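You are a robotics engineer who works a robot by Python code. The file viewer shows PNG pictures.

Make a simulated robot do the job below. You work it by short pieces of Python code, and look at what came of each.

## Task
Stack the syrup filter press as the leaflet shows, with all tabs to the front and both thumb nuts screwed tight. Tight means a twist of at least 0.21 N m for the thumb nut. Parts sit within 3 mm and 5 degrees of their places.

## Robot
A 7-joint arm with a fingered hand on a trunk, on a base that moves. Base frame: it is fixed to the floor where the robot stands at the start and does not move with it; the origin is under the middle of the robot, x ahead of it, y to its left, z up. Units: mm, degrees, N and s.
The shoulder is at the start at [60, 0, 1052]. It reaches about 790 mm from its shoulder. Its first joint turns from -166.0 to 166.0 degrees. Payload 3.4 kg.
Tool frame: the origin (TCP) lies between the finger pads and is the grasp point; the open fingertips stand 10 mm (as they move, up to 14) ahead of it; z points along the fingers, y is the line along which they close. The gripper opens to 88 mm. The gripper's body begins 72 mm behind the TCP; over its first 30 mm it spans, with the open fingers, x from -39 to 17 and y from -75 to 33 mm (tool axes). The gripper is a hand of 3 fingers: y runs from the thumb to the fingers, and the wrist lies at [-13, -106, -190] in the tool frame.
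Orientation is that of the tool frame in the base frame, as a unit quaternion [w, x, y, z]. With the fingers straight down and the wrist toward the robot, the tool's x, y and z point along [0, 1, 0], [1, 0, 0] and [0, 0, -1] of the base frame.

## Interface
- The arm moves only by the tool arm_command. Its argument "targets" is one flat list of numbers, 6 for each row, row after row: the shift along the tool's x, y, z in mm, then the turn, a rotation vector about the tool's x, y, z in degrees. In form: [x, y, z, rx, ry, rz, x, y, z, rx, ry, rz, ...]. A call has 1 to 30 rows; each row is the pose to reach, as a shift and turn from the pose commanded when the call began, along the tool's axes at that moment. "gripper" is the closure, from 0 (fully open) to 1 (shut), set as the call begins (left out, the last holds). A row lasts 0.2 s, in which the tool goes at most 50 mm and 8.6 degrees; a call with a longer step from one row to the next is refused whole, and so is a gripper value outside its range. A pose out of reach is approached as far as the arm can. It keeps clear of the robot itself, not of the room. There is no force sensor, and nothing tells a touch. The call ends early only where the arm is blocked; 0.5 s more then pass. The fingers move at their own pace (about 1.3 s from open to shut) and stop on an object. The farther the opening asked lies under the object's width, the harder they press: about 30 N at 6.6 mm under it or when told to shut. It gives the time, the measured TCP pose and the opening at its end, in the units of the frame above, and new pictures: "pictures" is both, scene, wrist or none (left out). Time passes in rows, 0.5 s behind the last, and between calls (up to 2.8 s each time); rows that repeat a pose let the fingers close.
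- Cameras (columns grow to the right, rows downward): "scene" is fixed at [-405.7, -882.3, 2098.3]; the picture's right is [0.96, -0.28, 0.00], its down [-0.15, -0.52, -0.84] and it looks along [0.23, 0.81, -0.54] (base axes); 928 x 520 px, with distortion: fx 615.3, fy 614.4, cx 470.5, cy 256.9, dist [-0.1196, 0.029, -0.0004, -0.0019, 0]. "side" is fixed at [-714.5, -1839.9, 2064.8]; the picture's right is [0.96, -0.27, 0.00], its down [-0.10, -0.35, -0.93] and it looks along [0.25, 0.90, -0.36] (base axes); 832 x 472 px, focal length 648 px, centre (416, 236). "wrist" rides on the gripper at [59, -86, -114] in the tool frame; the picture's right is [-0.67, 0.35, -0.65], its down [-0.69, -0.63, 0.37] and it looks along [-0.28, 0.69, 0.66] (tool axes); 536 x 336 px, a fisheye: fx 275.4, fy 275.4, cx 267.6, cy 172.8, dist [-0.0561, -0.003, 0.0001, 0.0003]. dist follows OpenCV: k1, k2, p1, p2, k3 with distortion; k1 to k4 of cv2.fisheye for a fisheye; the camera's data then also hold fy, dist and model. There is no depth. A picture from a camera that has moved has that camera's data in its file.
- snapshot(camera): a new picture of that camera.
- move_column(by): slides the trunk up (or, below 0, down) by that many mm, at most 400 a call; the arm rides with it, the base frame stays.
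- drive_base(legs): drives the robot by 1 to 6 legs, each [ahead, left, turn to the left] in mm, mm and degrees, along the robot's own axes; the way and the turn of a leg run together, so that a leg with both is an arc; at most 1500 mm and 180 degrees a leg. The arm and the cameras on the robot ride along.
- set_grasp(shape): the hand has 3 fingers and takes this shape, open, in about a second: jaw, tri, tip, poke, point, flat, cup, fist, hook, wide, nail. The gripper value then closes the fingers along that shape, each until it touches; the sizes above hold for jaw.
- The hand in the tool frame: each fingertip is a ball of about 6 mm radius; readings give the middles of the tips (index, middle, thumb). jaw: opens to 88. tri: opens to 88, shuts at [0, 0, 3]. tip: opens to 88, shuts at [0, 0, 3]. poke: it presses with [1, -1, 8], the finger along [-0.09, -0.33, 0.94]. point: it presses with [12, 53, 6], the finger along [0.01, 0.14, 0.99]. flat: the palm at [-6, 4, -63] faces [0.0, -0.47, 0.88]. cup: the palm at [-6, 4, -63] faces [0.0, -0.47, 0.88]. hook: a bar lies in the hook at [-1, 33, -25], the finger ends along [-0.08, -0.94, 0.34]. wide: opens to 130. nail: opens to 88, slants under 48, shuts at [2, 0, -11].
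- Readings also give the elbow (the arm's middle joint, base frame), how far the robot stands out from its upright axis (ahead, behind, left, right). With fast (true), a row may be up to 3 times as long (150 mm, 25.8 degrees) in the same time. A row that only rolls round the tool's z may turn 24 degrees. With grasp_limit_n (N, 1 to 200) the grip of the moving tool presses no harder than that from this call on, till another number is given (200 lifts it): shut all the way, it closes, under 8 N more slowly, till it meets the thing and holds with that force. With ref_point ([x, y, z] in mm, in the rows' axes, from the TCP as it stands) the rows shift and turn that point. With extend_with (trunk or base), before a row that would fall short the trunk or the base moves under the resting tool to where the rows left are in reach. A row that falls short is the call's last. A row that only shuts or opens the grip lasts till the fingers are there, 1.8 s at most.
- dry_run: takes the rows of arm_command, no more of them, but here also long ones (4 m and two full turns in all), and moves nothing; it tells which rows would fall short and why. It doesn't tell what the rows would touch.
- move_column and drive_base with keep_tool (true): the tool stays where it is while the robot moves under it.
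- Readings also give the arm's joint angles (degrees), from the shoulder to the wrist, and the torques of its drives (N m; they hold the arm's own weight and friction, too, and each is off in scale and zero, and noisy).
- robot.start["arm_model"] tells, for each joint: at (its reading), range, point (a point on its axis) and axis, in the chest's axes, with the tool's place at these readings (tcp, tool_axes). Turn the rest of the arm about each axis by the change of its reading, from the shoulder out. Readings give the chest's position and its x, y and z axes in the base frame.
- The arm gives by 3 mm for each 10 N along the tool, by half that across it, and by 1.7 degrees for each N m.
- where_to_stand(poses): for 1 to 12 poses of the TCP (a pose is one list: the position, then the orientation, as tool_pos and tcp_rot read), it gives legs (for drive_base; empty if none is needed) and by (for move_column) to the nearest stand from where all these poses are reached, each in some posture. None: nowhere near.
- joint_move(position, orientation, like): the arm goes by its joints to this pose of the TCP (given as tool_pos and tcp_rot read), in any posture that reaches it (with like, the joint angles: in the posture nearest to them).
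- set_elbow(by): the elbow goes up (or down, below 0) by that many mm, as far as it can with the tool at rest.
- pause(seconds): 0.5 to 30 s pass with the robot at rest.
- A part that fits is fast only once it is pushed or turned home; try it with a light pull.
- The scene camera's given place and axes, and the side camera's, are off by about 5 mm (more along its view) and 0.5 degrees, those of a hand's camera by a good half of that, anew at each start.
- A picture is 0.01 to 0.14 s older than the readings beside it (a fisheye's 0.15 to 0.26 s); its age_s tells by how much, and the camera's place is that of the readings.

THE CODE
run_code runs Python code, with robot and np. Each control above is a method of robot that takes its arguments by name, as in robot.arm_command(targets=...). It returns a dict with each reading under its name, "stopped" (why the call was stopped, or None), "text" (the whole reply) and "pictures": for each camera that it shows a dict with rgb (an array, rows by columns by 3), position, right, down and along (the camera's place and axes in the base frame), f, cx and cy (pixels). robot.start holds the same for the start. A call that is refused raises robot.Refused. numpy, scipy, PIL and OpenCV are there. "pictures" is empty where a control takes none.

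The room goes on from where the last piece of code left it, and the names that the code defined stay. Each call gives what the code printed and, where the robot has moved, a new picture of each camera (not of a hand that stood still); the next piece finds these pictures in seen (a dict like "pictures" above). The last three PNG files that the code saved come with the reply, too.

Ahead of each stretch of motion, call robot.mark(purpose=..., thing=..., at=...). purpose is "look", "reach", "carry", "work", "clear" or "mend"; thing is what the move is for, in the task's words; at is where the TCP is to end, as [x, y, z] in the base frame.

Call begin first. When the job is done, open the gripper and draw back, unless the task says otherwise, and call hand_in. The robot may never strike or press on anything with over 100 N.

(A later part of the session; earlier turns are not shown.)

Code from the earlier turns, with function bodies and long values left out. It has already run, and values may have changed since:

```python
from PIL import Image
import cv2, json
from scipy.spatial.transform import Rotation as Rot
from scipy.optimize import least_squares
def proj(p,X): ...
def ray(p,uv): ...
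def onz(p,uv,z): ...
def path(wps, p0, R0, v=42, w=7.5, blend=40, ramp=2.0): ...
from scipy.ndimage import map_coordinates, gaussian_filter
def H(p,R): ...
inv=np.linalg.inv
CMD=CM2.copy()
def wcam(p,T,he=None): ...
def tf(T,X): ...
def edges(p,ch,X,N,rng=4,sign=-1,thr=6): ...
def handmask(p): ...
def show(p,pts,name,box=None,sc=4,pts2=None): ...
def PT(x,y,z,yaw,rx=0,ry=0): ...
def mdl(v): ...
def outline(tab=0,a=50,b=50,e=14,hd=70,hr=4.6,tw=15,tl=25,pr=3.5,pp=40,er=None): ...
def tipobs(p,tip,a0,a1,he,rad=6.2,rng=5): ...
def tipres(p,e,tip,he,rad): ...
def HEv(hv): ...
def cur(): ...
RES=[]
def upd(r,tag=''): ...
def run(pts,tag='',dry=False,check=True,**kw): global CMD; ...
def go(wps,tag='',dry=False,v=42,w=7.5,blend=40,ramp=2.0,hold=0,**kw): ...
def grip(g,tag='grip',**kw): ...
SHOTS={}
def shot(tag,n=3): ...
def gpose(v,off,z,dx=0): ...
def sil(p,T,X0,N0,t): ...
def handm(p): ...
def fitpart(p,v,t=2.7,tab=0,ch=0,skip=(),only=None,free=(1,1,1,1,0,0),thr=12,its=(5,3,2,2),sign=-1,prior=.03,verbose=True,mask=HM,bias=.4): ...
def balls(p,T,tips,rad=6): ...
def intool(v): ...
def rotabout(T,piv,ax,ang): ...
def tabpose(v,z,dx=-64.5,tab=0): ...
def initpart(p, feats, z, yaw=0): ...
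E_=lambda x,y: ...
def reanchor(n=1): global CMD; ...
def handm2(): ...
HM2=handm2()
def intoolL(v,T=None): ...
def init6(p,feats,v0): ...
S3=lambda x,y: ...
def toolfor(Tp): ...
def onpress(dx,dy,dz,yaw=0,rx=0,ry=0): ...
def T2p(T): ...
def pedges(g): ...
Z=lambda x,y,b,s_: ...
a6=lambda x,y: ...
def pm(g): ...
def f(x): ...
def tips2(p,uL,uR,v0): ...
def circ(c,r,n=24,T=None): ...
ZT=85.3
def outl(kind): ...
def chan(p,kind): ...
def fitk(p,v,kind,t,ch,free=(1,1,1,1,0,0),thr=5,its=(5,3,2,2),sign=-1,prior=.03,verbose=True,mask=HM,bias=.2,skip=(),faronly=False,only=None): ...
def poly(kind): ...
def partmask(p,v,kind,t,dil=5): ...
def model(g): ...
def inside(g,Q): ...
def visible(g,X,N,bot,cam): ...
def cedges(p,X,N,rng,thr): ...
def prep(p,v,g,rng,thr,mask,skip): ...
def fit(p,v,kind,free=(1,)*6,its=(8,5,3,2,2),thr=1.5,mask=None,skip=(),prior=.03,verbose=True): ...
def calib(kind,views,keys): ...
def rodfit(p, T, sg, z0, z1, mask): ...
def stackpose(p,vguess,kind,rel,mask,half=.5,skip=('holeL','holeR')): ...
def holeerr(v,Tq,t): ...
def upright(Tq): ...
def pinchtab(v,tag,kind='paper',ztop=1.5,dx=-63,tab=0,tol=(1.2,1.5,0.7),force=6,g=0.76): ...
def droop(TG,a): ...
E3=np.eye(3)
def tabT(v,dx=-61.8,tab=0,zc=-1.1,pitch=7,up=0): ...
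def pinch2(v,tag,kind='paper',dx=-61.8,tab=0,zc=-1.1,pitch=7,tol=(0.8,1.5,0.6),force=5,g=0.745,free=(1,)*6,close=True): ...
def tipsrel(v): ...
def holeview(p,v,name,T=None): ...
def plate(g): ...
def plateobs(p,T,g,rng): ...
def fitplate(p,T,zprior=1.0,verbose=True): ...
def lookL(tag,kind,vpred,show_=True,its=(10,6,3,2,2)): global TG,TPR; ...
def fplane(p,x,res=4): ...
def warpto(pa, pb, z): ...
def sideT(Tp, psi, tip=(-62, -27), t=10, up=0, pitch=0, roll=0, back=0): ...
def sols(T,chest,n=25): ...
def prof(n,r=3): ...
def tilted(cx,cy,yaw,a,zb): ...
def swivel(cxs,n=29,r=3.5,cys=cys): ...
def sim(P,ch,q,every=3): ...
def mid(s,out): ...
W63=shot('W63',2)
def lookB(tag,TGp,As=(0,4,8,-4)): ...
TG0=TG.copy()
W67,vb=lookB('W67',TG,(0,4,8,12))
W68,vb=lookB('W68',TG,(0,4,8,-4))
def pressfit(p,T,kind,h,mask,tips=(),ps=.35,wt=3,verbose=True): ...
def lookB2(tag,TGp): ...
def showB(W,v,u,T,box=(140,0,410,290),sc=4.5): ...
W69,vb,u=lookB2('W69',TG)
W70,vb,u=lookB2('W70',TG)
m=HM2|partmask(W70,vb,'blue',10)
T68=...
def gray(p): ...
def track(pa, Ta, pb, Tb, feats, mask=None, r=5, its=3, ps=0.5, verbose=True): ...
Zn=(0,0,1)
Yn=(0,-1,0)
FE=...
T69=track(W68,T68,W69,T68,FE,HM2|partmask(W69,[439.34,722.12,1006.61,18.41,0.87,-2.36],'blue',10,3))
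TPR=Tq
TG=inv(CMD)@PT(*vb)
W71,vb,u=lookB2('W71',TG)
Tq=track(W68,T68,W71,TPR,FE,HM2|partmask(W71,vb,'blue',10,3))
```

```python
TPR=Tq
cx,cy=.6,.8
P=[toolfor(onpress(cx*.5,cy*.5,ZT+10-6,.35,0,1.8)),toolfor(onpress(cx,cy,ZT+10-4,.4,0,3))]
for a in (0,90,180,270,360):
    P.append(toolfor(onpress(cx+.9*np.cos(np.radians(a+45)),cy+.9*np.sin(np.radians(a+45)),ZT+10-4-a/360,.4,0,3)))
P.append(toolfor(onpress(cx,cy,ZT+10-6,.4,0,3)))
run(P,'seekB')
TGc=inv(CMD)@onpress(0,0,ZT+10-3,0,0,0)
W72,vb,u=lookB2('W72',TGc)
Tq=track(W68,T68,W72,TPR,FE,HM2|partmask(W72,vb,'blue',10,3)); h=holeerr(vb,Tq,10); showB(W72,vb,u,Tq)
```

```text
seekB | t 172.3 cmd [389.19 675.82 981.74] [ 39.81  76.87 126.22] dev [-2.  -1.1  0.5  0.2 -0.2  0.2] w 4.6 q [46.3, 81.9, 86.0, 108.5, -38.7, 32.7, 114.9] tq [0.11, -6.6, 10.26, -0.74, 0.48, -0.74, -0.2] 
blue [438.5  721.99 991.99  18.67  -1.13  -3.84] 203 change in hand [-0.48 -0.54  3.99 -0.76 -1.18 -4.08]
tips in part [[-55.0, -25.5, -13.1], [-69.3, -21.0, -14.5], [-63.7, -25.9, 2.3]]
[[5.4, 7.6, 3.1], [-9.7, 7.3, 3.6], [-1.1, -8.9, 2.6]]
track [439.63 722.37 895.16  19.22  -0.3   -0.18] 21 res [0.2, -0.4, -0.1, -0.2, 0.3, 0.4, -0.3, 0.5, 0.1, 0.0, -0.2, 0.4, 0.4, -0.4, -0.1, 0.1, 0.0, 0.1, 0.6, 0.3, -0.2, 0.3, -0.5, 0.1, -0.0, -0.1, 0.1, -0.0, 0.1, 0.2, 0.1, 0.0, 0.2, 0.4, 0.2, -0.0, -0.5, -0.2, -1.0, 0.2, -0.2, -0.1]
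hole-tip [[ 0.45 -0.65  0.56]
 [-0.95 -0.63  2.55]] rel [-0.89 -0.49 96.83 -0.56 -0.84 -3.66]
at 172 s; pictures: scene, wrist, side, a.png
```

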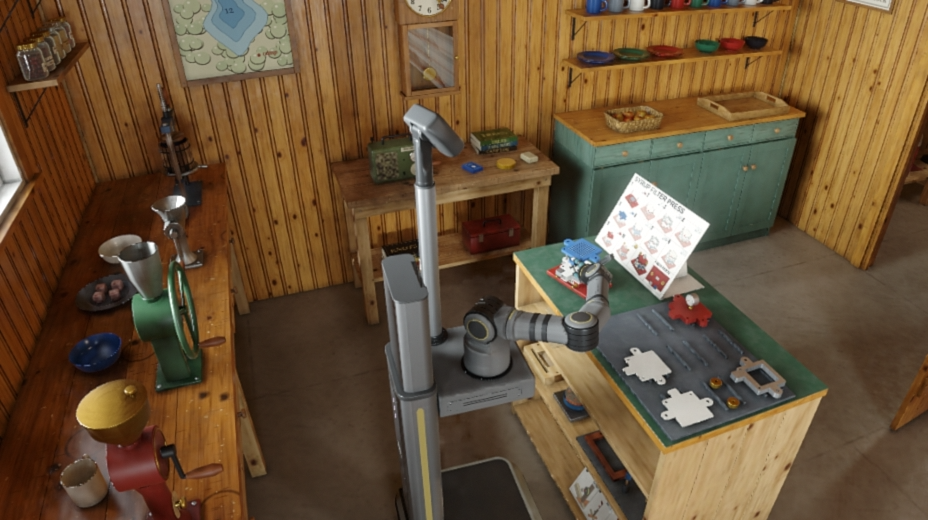

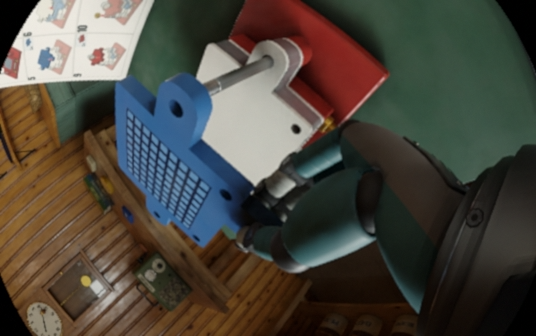

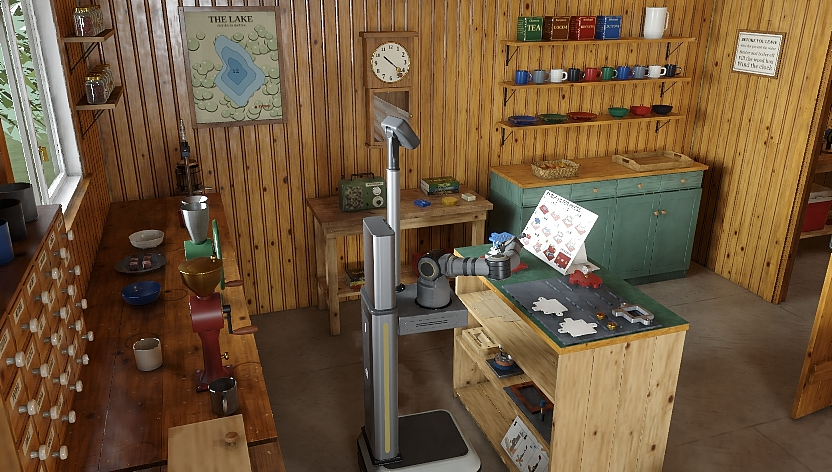

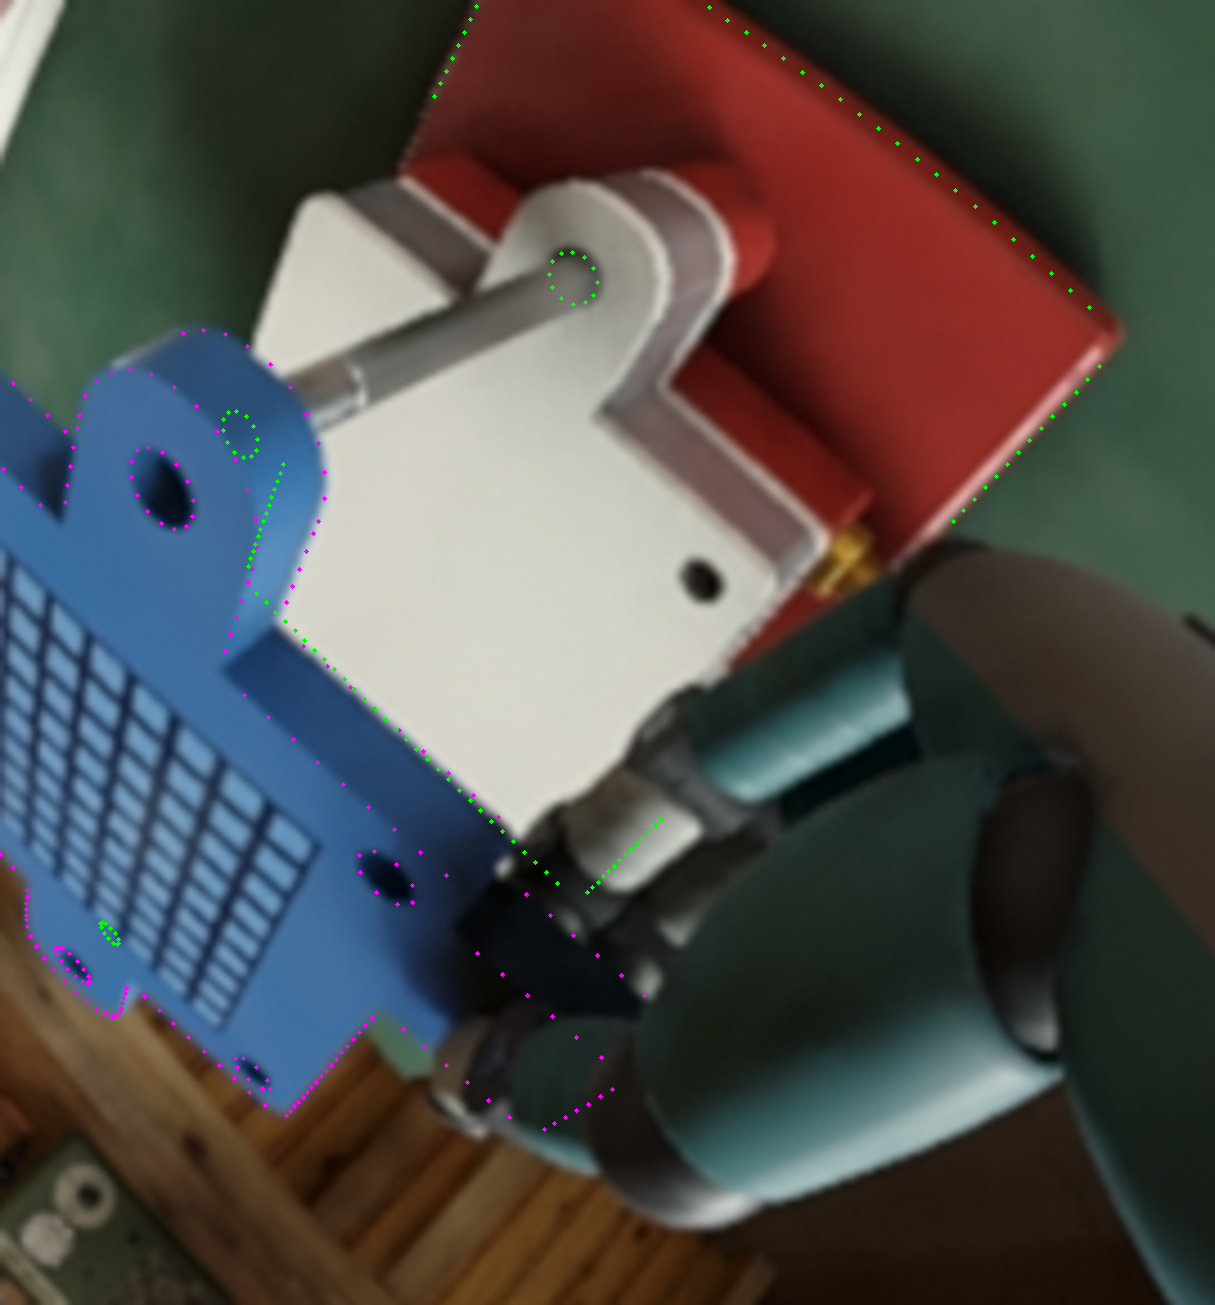

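```python
for tag,d in RES[-26:]: print(tag,np.round(d,1))
for k in ['W52','W51']:
    p=SHOTS[k]; T=fitplate(p,PT(435.4,724.9,894.5,20.2,0,0)); a,u_,e_=fit(p,T2p(T@H([0,0,22],E3)),'paper',mask=HM2,skip=('holeL','holeR'),its=(6,4,3,2,2)); print(k,T2p(inv(T)@PT(*a)))
ims=[]
for p in (W63,W67):
    T=PT(439,722.8,897,20,0,0); c=proj(p,tf(T,[0,0,30]))[0]; b=(int(c[0]-55),int(c[1]-60),int(c[0]-55)+110,int(c[1]-60)+120)
    show(p,np.r_[proj(p,tf(T,[[0,s*68.05,z] for s in(1,-1) for z in (22,40,60,ZT)]))],'a.png',b,7); ims.append(np.array(Image.open('a.png'))); print(b)
Image.fromarray(np.hstack(ims)).save('a.png')
```

```text
align [-0.6 -2.2  0.8  0.  -0.4 -0.2]
insert [-1.7 -2.2  0.2  0.1 -0.2 -0.2]
lower [ 0.6 -2.7  1.5  0.2 -0.5 -0.3]
lay [ 0.4  0.2  2.5  0.3 -0.1 -0.3]
grip [-0.6 -1.9  2.5  0.3 -0.1 -0.3]
preB [-0.3 -2.5  0.9  0.1 -0.5 -0.3]
atB [-0.9 -2.7  0.8  0.1 -0.4 -0.4]
fixB [-0.6 -1.4  3.   0.5 -0.5 -0.3]
leanB [-1.  -2.4  1.7  0.4 -0.5  0.1]
grip [-0.8 -2.2  2.2  0.4 -0.4  0.2]
liftB [-1.  -1.5  1.2  0.2 -0.5  0. ]
liftB [-0.7 -2.2  0.1  0.2 -0.5  0. ]
drive [-1.1 -0.2  0.3  0.  -0.4  0. ]
swivel [-2.4 -2.6 -1.5 -0.  -0.5  0. ]
layB [-3.3  0.3 -0.1 -0.1 -0.6  0.1]
grip [-3.6  0.6 -0.2 -0.1 -0.6  0.1]
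side [-3.5  0.1 -2.7  0.1 -0.6 -0. ]
inB [-2.8 -2.9 -1.1  0.  -0.3 -0. ]
grip [-2.7 -2.8 -1.3  0.  -0.3 -0. ]
liftB [-1.2 -0.9 -2.2  0.2 -0.4 -0.1]
rollB [-2.2 -0.7 -1.  -0.  -0.2 -0.1]
toPress [-3.1 -0.6 -0.9  0.1 -0.3 -0.4]
alignB [-3.6 -2.6 -1.4  0.1 -0.3  0.3]
alignB [-2.7 -1.6 -0.7  0.3 -0.6 -0. ]
insertB [-3.3 -1.6 -0.9 -0.  -0.6  0.1]
seekB [-2.  -1.1  0.5  0.2 -0.2  0.2]
plate [435.76 725.31 893.33  20.15] n 33 mad 0.04
fit paper [435.38 724.74 915.35  20.47  -0.1    0.23   0.22] n 145 mad 0.18
W52 [-0.55 -0.4  22.02  0.32 -0.1   0.23]
plate [435.42 724.92 893.34  20.23] n 29 mad 0.03
fit paper [435.07 726.8  919.52  21.32   0.94  -4.28   0.89] n 67 mad 0.21
W51 [ 0.32  1.88 26.18  1.09  0.94 -4.28]
(4, 186, 114, 306)
(28, 165, 138, 285)
at 172 s; pictures: a.png
```

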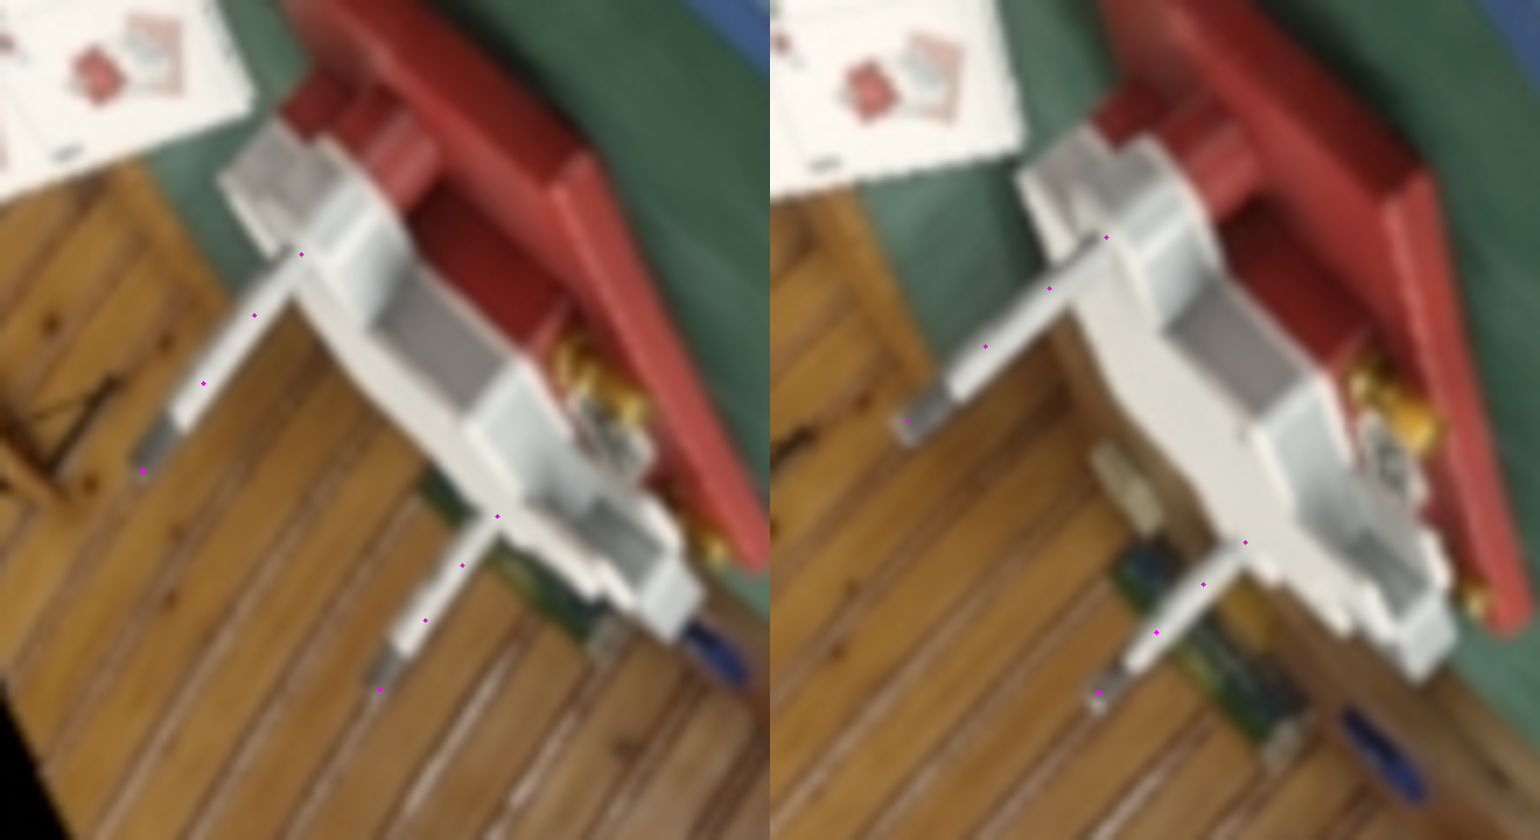

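```python
TPR=Tq; TG=inv(CMD)@PT(*vb)
print('rel to first grip',np.degrees(Rot.from_matrix((inv(TG0)@TG)[:3,:3]).as_rotvec()).round(1))
def handB(dx,dy,dz,yaw,roll,rx=0,ry=0): return toolfor(onpress(dx,dy,dz,yaw,rx,ry)@H([-60,-26,-5],E3)@PT(0,0,0,0,0,roll)@H([60,26,5],E3))
z0=ZT+10
P=[handB(0,.1,z0+1.5,-.1,0,0,-1.5),handB(0,.2,z0+.8,-.1,0),handB(0,.2,z0,-.1,3),handB(0,.2,z0-.5,-.1,6),handB(0,.2,z0-1,-.1,9)]
for k in range(1,11):
    r_=.6+.1*k; a=np.radians(80*k); P.append(handB(r_*np.cos(a),.2+1.3*r_*np.sin(a),z0-1-.1*k,-.1,10))
P.append(handB(0,.2,z0-2.5,-.1,10))
run(P,'seekB')
TGc=inv(CMD)@onpress(0,0,ZT+10-3,0,0,1)
W73,vb,u=lookB2('W73',TGc)
Tq=track(W68,T68,W73,TPR,FE,HM2|partmask(W73,vb,'blue',10,3)); h=holeerr(vb,Tq,10); showB(W73,vb,u,Tq)
```

```text
rel to first grip [-5.9  7.9  2.9]
seekB | t 176.5 cmd [389.39 676.22 981.63] [ 123.04   84.32 -150.22] dev [-2.4 -0.5 -0.8  0.4 -0.5  0.4] w 4.6 q [42.8, 79.6, 86.1, 102.4, -32.4, 42.5, 122.0] tq [0.68, -7.37, 9.67, -0.82, 0.76, -0.34, -0.23] 
blue [439.57 723.38 975.99  19.31   0.03  11.24] 182 change in hand [  0.73   0.55 -11.46   0.13   0.33  10.42]
tips in part [[-55.6, -25.7, -13.0], [-69.9, -21.1, -14.7], [-63.9, -26.7, 2.2]]
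[[5.4, 7.6, 3.1], [-9.7, 7.3, 3.6], [-0.1, -8.8, 2.1]]
track [438.96 722.42 895.67  19.11  -0.5    0.16] 19 res [-0.1, -0.6, -0.1, -0.1, 1.7, 1.9, 0.3, -0.0, -0.2, 1.1, -0.1, 0.8, -0.0, 0.4, 0.4, -0.6, -0.1, 0.3, 0.0, 0.3, 0.2, -0.1, -0.0, 0.4, -0.5, -0.2, 0.1, -0.1, -0.2, -0.2, 0.5, 0.7, 0.4, 0.6, -0.8, -0.1, 0.1, -1.6]
hole-tip [[ -1.49   0.09 -14.16]
 [ -1.01   0.09 -15.43]] rel [ 0.67  0.01 80.32  0.25  0.54 11.08]
at 176 s; pictures: scene, wrist, side, a.png
```

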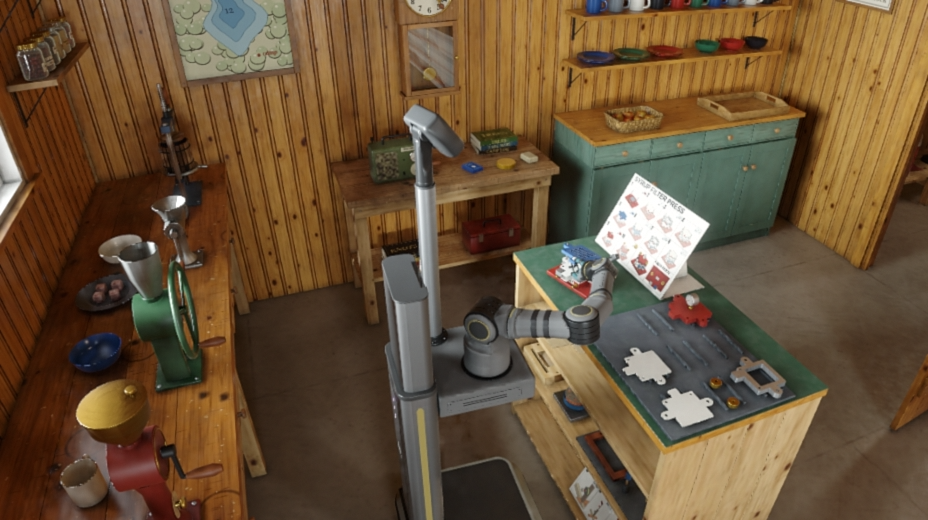

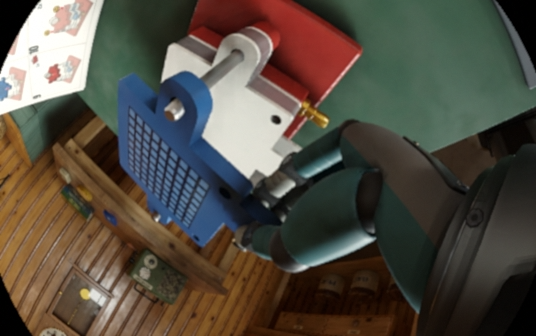

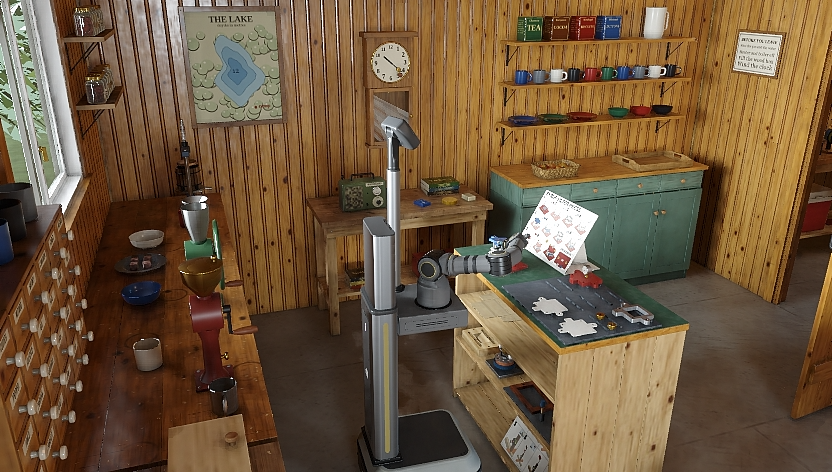

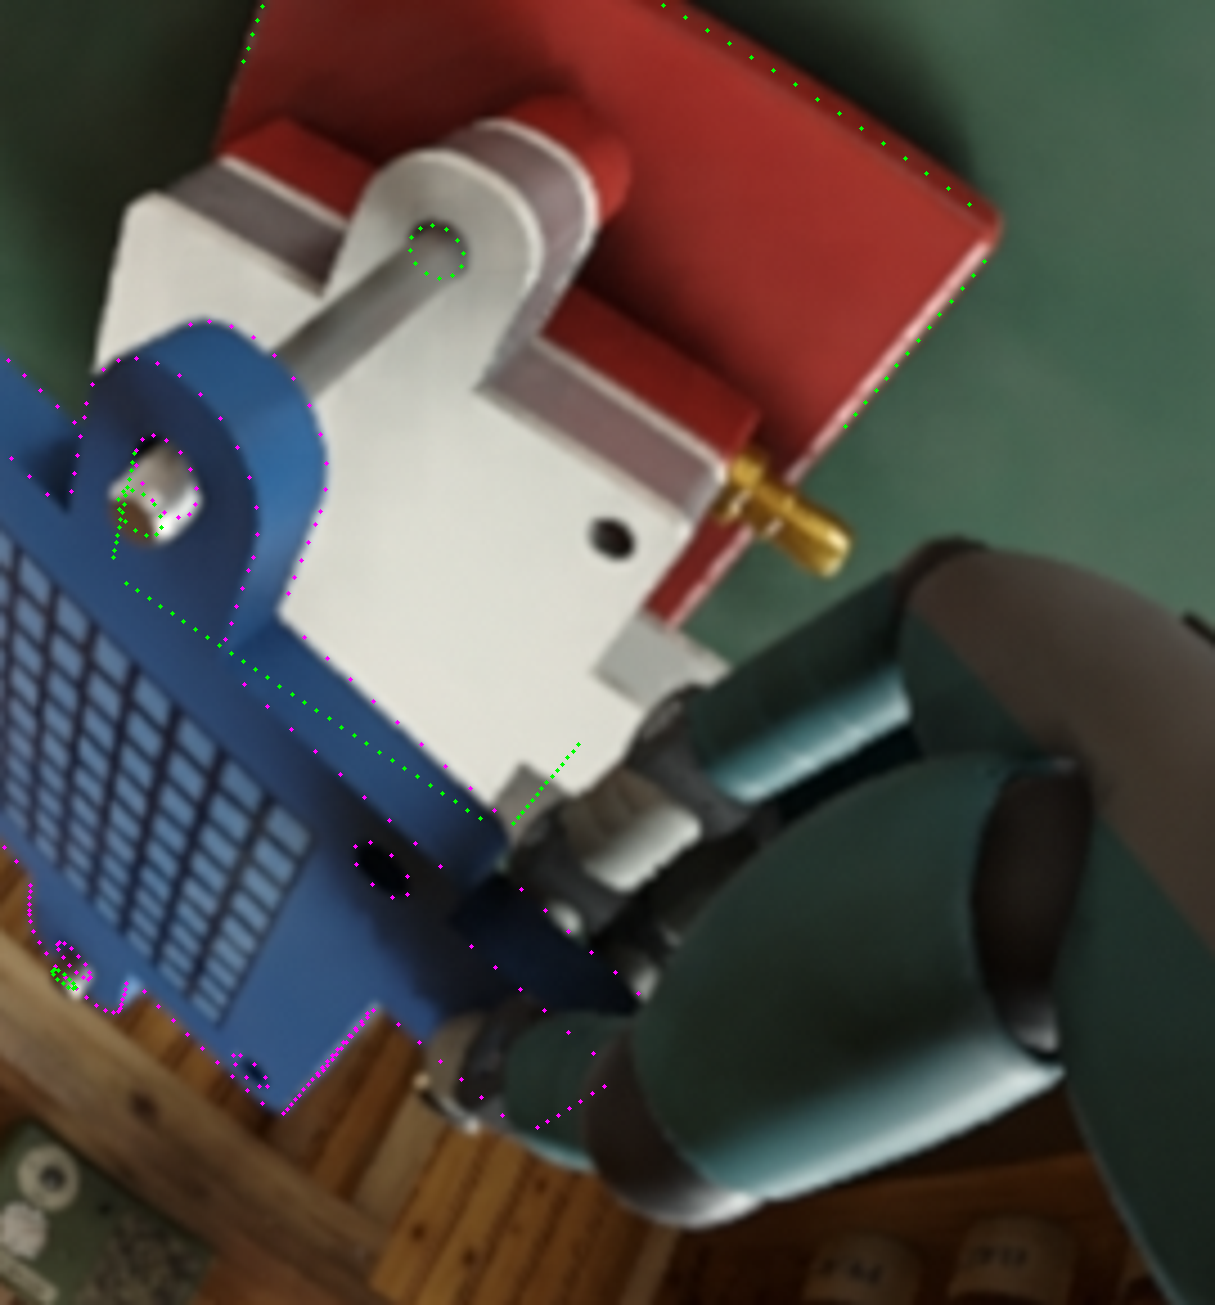

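```python
TPR=Tq; TG=inv(CMD)@PT(*vb)
FI=np.array([[5.4,7.6,3.1,6],[6,21,-8,7],[7.5,32,-26,8.5],[10,25,-57,10]]); FM=np.array([[-9.7,7.3,3.6,6],[-10,21,-8,7],[-11.5,32,-26,8.5],[-14,25,-57,10]])
def chain(F,n=6): return np.concatenate([np.linspace(F[i],F[i+1],n) for i in range(3)])
cp=[]
for c in np.r_[FI,FM[:3]]:
    X=tf(CMD,c[:3])[0]; d=X-W73['position']; d/=np.linalg.norm(d); a=np.cross(d,[0,0,1]); a/=np.linalg.norm(a); b_=np.cross(d,a); t=np.linspace(0,2*np.pi,24)[:,None]
    cp.append(proj(W73,X+c[3]*(np.cos(t)*a+np.sin(t)*b_)))
sp=tf(TPR,[[x,-41,-11] for x in (-50,-60,-70,-80)])
show(W73,np.concatenate(cp),'a.png',(230,80,400,260),6,proj(W73,sp))
# spout end from two views
print(tf(inv(TPR),onz(W73,[[140+838/4.5,556/4.5],[140+745/4.5,490/4.5]],TPR[2,3]-11)))
def clear(Th):
    C=np.r_[chain(FI),chain(FM)]; X=tf(inv(TPR)@Th,C[:,:3]); r=C[:,3]
    def box(lo,hi): return (np.linalg.norm(np.maximum(np.maximum(np.array(lo)-X,X-np.array(hi)),0),axis=1)-r).min()
    S=np.c_[np.clip(X[:,0],-78,-50),0*r-41,0*r-11]
    return np.round([box((-50,-50,-30),(50,50,22)),box((-76,-13.4,19),(-50,13.4,22)),box((-63.3,-100,-40),(61,100,-21.6)),(np.linalg.norm(X-S,axis=1)-r-5).min()],1)
for rx in (0,-5):
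  for ry in (3,6,10):
    for ztab in (32,36,40):
        T=onpress(0,0,0,0,rx,ry); T=H([0,0,ztab-tf(inv(TPR)@T,[-60,-26,0])[0,2]],E3)@T; print(rx,ry,ztab,clear(T@inv(TG)))
```

```text
[[-75.6  -37.91 -11.54]
 [-56.25 -37.96 -11.49]]
0 3 32 [ 0.   2.   4.4 -9. ]
0 3 36 [ 0.   2.   8.4 -6.1]
0 3 40 [ 0.1  2.9 12.4 -3.1]
0 6 32 [ 0.7  2.   4.4 -8.3]
0 6 36 [ 0.8  2.   8.4 -5.4]
0 6 40 [ 1.   3.1 12.4 -2.3]
0 10 32 [ 1.1  1.9  4.5 -6.8]
0 10 36 [ 1.1  2.   8.5 -3.8]
0 10 40 [ 1.6  3.5 12.5 -0.6]
-5 3 32 [-0.1  3.1  6.8 -5.6]
-5 3 36 [-0.   3.  10.8 -2.5]
-5 3 40 [-0.   3.7 14.8  0.5]
-5 6 32 [ 0.6  2.8  6.8 -5.1]
-5 6 36 [ 0.7  2.8 10.8 -1.9]
-5 6 40 [ 0.8  3.7 14.8  1.2]
-5 10 32 [ 0.9  2.5  6.9 -4.1]
-5 10 36 [ 0.9  2.6 10.9 -0.7]
-5 10 40 [ 1.4  3.9 14.9  2.4]
at 176 s; pictures: a.png
```

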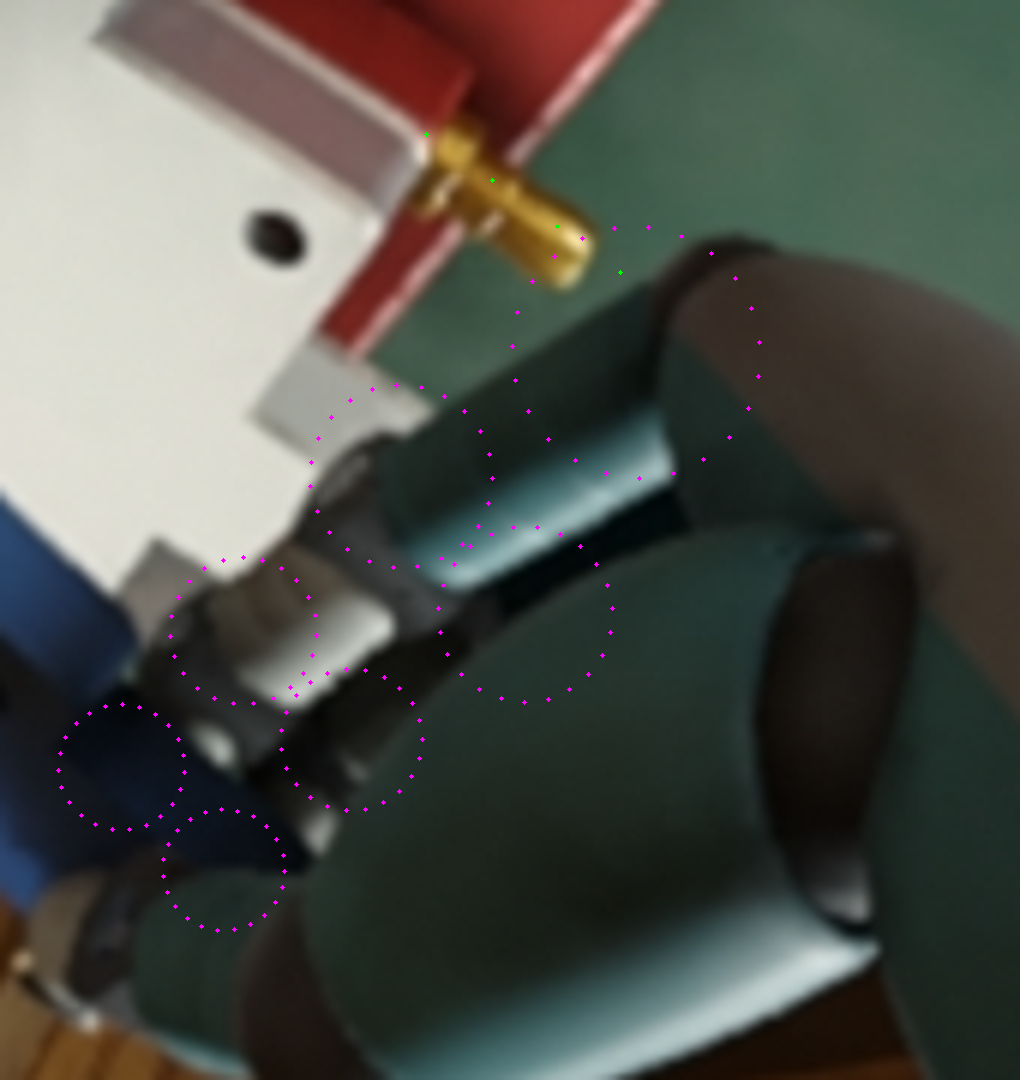

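```python
def Btab(ztab,rx,ry,dx=0,dy=0):
    T=onpress(dx,dy,0,0,rx,ry)@H([0,0,5],E3); T=H(TPR[:3,2]*(ztab-tf(inv(TPR)@T,[-60,-26,0])[0,2]),E3)@T; return T
go([toolfor(Btab(80,0,6,-.3)),toolfor(Btab(52,-1,5,-.3))],'slideB',v=5.5,w=2,blend=6,ramp=1.5)
W74,vb,u=lookB2('W74',TG)
m=HM2|partmask(W74,vb,'blue',10,3)
Tq=track(W73,TPR,W74,TPR,FE+[((-74,-39,-11),Zn),((-55,-39,-11),Zn),((0,-68,ZT),Zn)],m); print(T2p(inv(Tq)@PT(*vb)),'ztab',tf(inv(Tq)@PT(*vb),[-60,-26,0])); showB(W74,vb,u,Tq,(80,0,410,290),4)
```

```text
slideB | t 178.9 cmd [388.52 675.85 941.67] [ 59.46  83.82 146.  ] dev [-3.  -1.9  0.7  0.1 -0.5  0. ] w 4.6 q [43.7, 83.1, 81.6, 105.6, -38.3, 35.1, 116.9] tq [-0.52, -7.29, 9.22, -0.34, 0.59, -0.09, -0.24] 
blue [438.89 723.29 942.34  19.53  -1.21   5.07] 177 change in hand [-0.07  0.35  0.35  0.44  0.25 -0.1 ]
tips in part [[-55.8, -25.7, -13.1], [-70.0, -21.0, -14.9], [-64.0, -26.6, 2.1]]
[[5.4, 7.6, 3.1], [-9.7, 7.3, 3.6], [-0.1, -8.8, 2.1]]
track [439.86 723.37 894.77  18.87  -0.47   0.03] 13 res [-0.0, -0.1, -0.8, 0.7, 0.0, 0.2, -0.1, -0.0, -0.2, -0.0, 0.7, -0.3, -0.1, 0.3, 0.1, -0.7, -0.2, 0.5, -0.1, -0.3, 2.9, 1.7, -0.5, -0.1, 0.2, -0.2]
[-0.97 -0.15 47.56  0.67 -0.74  5.04] ztab [[-60.41 -26.81  53.17]]
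at 179 s; pictures: scene, wrist, side, a.png
```

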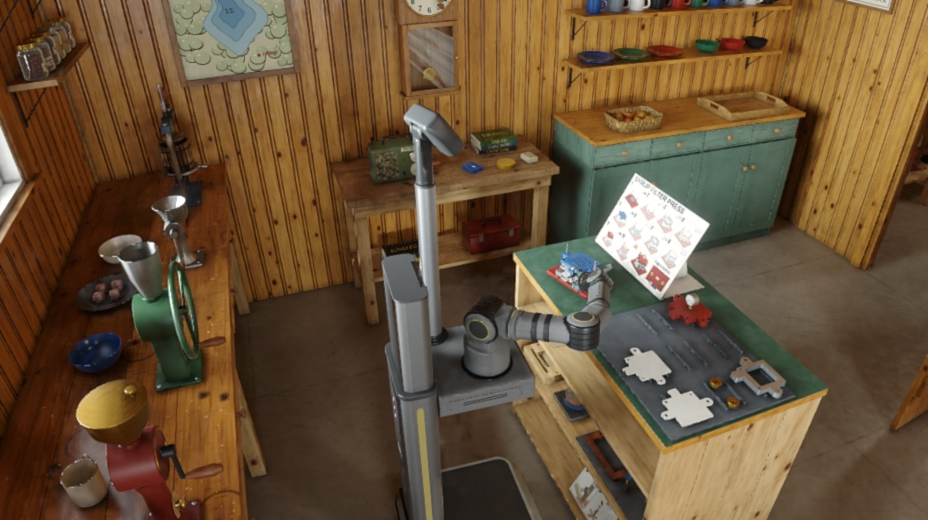

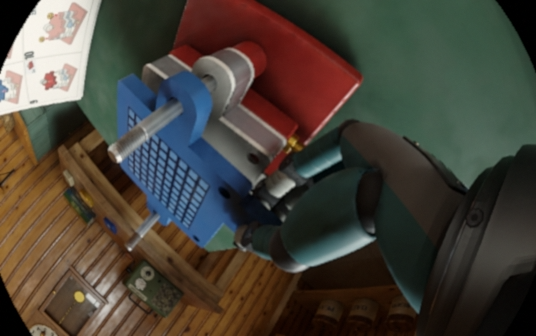

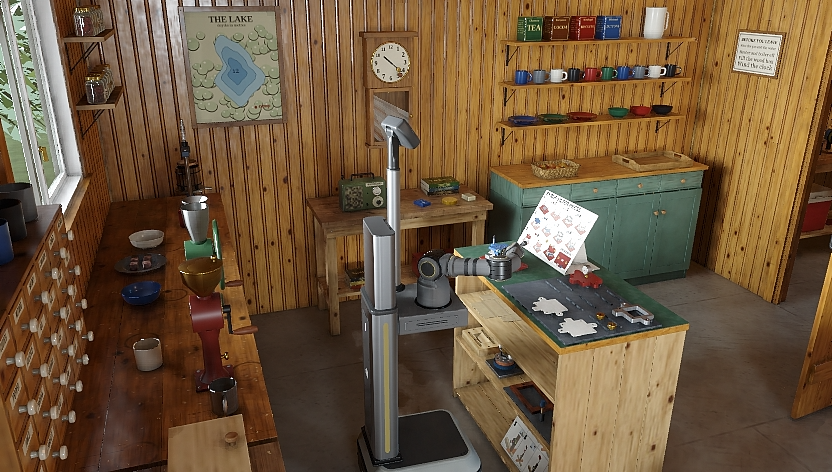

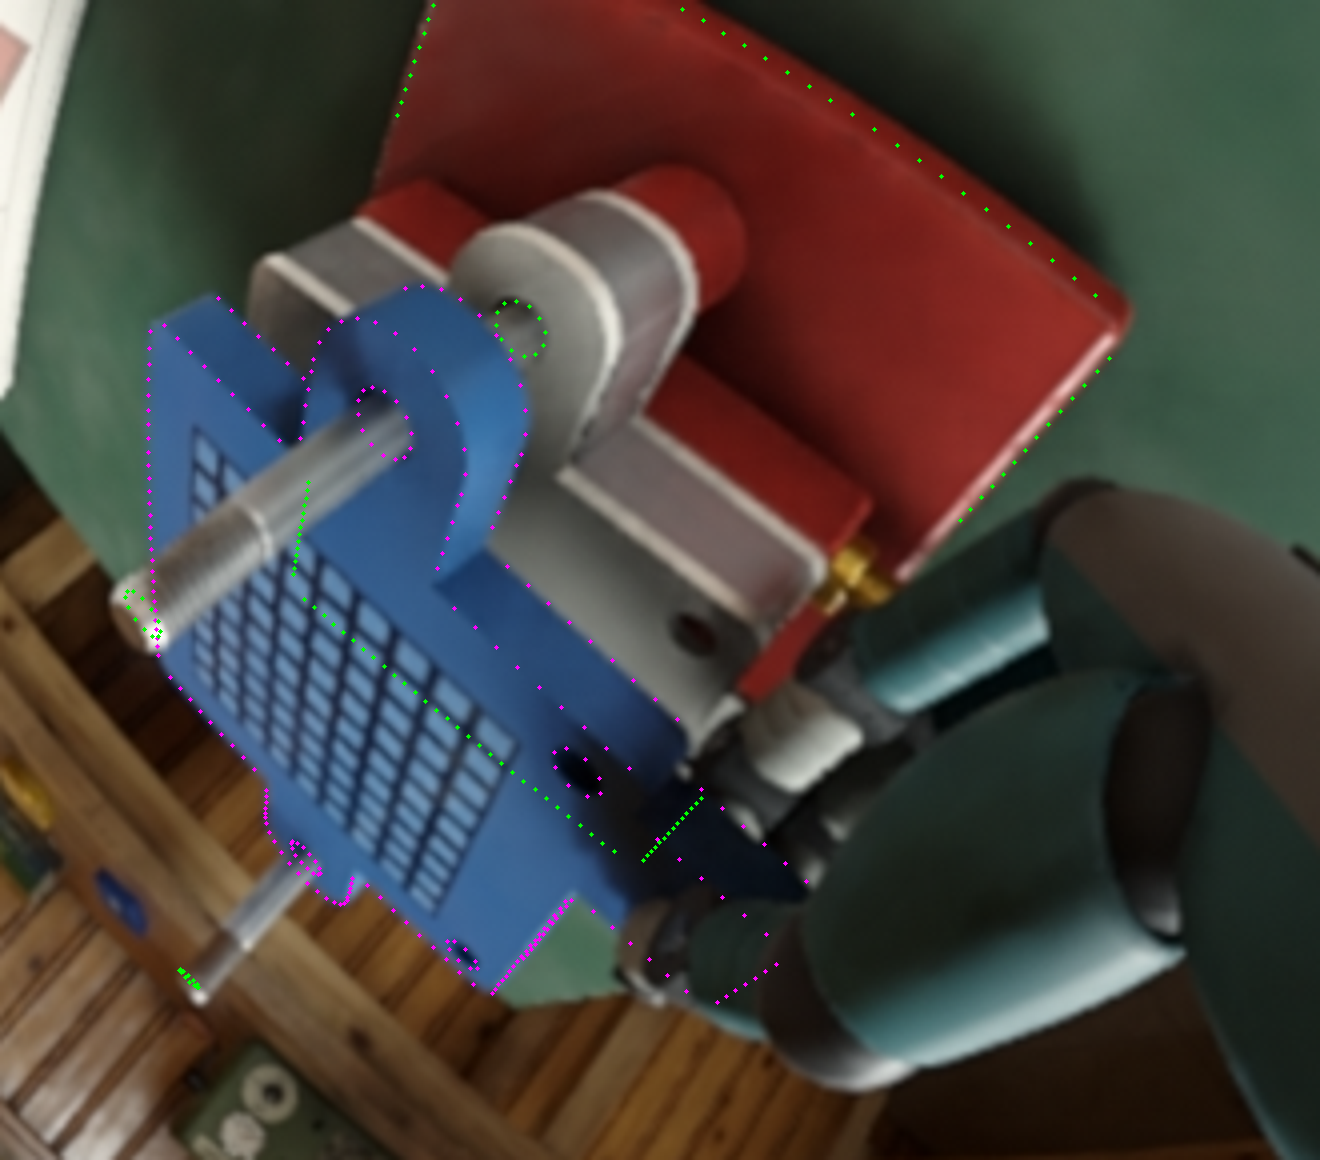

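```python
TPR=Tq; TG=inv(CMD)@PT(*vb)
Tn=H([0,0,-10.5],E3)@PT(*vb)@H([-60,-26,-5],E3)@PT(0,0,0,0,-2,0)@H([60,26,5],E3)
print(clear(Tn@inv(TG)))
go([toolfor(Tn)],'seatB',v=4,w=2,ramp=1)
W75,vb,u=lookB2('W75',TG)
print(T2p(inv(TPR)@PT(*vb)),tf(inv(TPR)@PT(*vb),[[-60,-26,0],[50,50,-10],[50,-50,-10]])); showB(W75,vb,u,TPR,(80,0,410,290),4)
```

```text
[ 1.5  5.1 16.3  1.9]
seatB | t 180.1 cmd [388.54 675.79 931.24] [ 42.41  84.87 128.69] dev [-2.6 -0.3  1.1  0.4 -0.4  0.1] w 4.6 q [42.9, 82.2, 80.2, 105.4, -38.8, 34.7, 117.1] tq [-0.07, -7.68, 8.95, -0.54, 0.42, -0.44, -0.13] 
blue [438.74 723.02 931.92  19.57  -2.44   4.48] 177 change in hand [-0.24 -0.4   0.95 -0.03  0.77 -0.59]
tips in part [[-55.7, -25.5, -13.2], [-69.9, -20.8, -14.8], [-63.8, -26.2, 2.1]]
[[5.4, 7.6, 3.1], [-9.7, 7.3, 3.6], [-0.1, -8.8, 2.1]]
[-1.19 -0.27 37.14  0.72 -1.97  4.45] [[-60.65 -26.92  42.69]
 [ 47.19  49.9   21.58]
 [ 48.57 -50.03  25.02]]
at 180 s; pictures: scene, wrist, side, a.png
```

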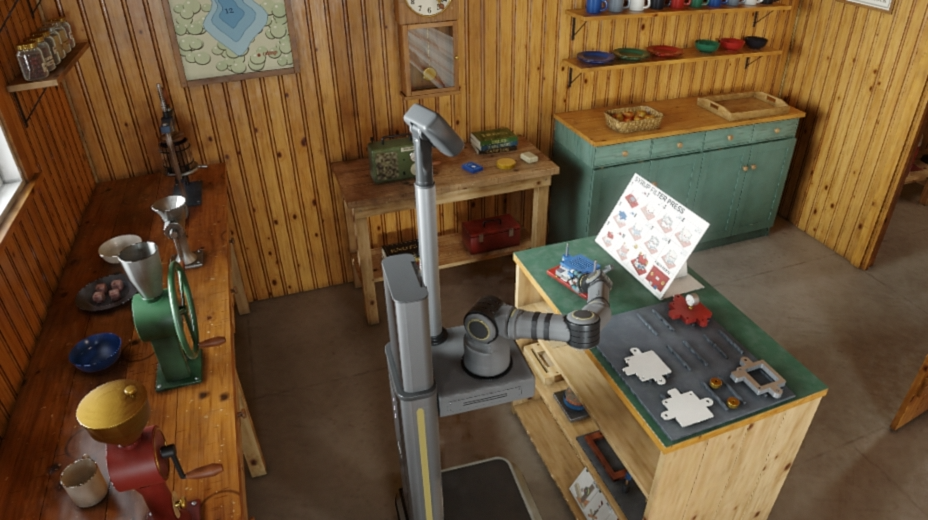

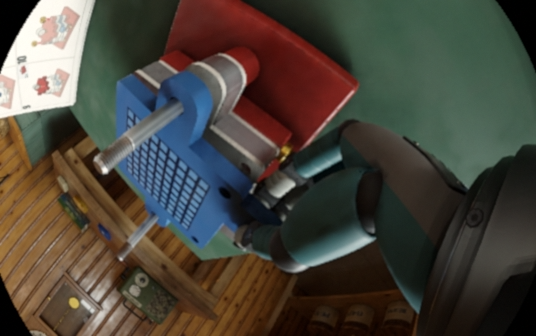

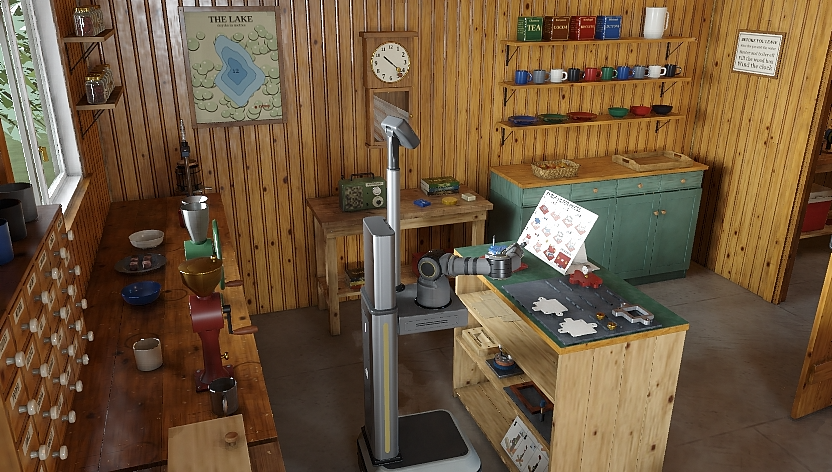

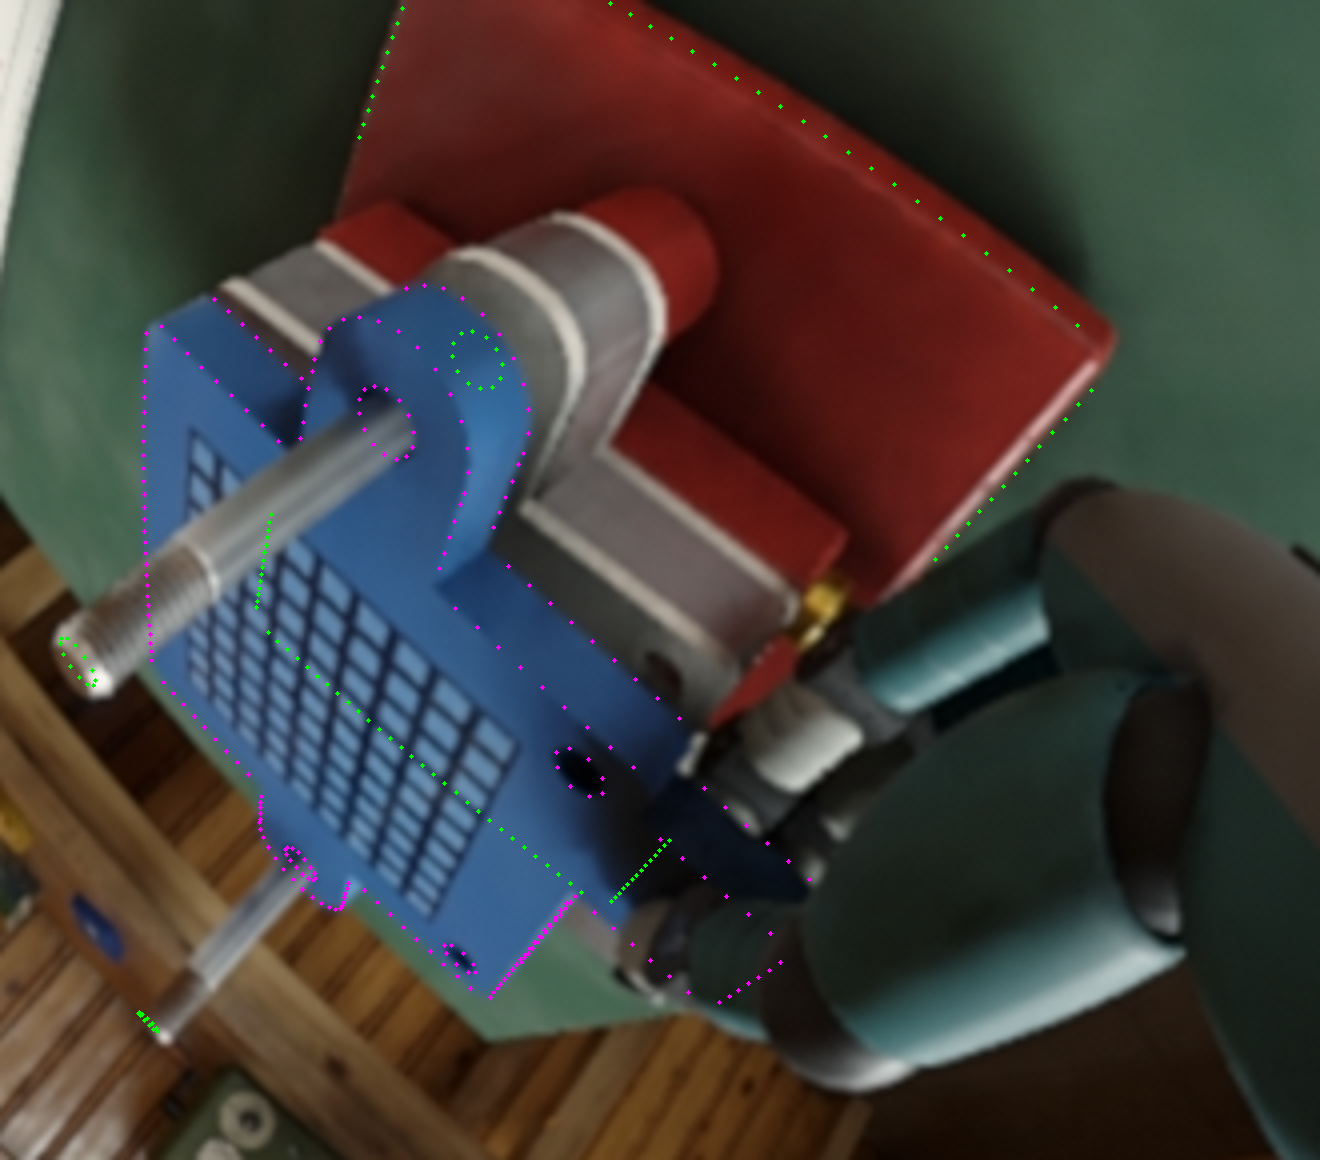

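```python
Rp=TPR[:3,:3]; p0,R0=cur()
robot.mark(purpose='clear',thing='blue plate',at=[float(x) for x in p0+Rp@[-16,-50,4]])
P=[(p0,R0),(p0+Rp@[0,-1,0],R0)]+path([(p0+Rp@[-3,-11,-4],R0),(p0+Rp@[-7,-24,-4],R0),(p0+Rp@[-16,-50,4],R0)],p0+Rp@[0,-1,0],R0,7,4,6,2)
run(P,'outB',gripper=0.79)
W76=shot('W76',3); vb,u,e=fit(W76,T2p(onpress(-1,0,32,.7)),'blue',mask=HM2,its=(10,6,3,2,2)); print(T2p(inv(TPR)@PT(*vb)))
show(W76,u,'a.png',(0,0,410,290),3.4)
```

```text
outB | t 183.8 cmd [389.57 623.34 935.66] [ 42.41  84.87 128.69] dev [-3.  -2.5  0.9  0.4 -0.4 -0.2] w 20.2 q [52.4, 83.3, 81.8, 108.0, -37.0, 40.4, 111.8] tq [-0.2, -6.41, 8.04, -0.86, 0.37, -0.22, -0.07] 
fit blue [439.17 724.18 927.93  20.29  -0.11   0.36   0.51] n 201 mad 0.12
[-0.4   0.72 33.17  1.42  0.36  0.32]
at 184 s; pictures: scene, wrist, side, a.png
```

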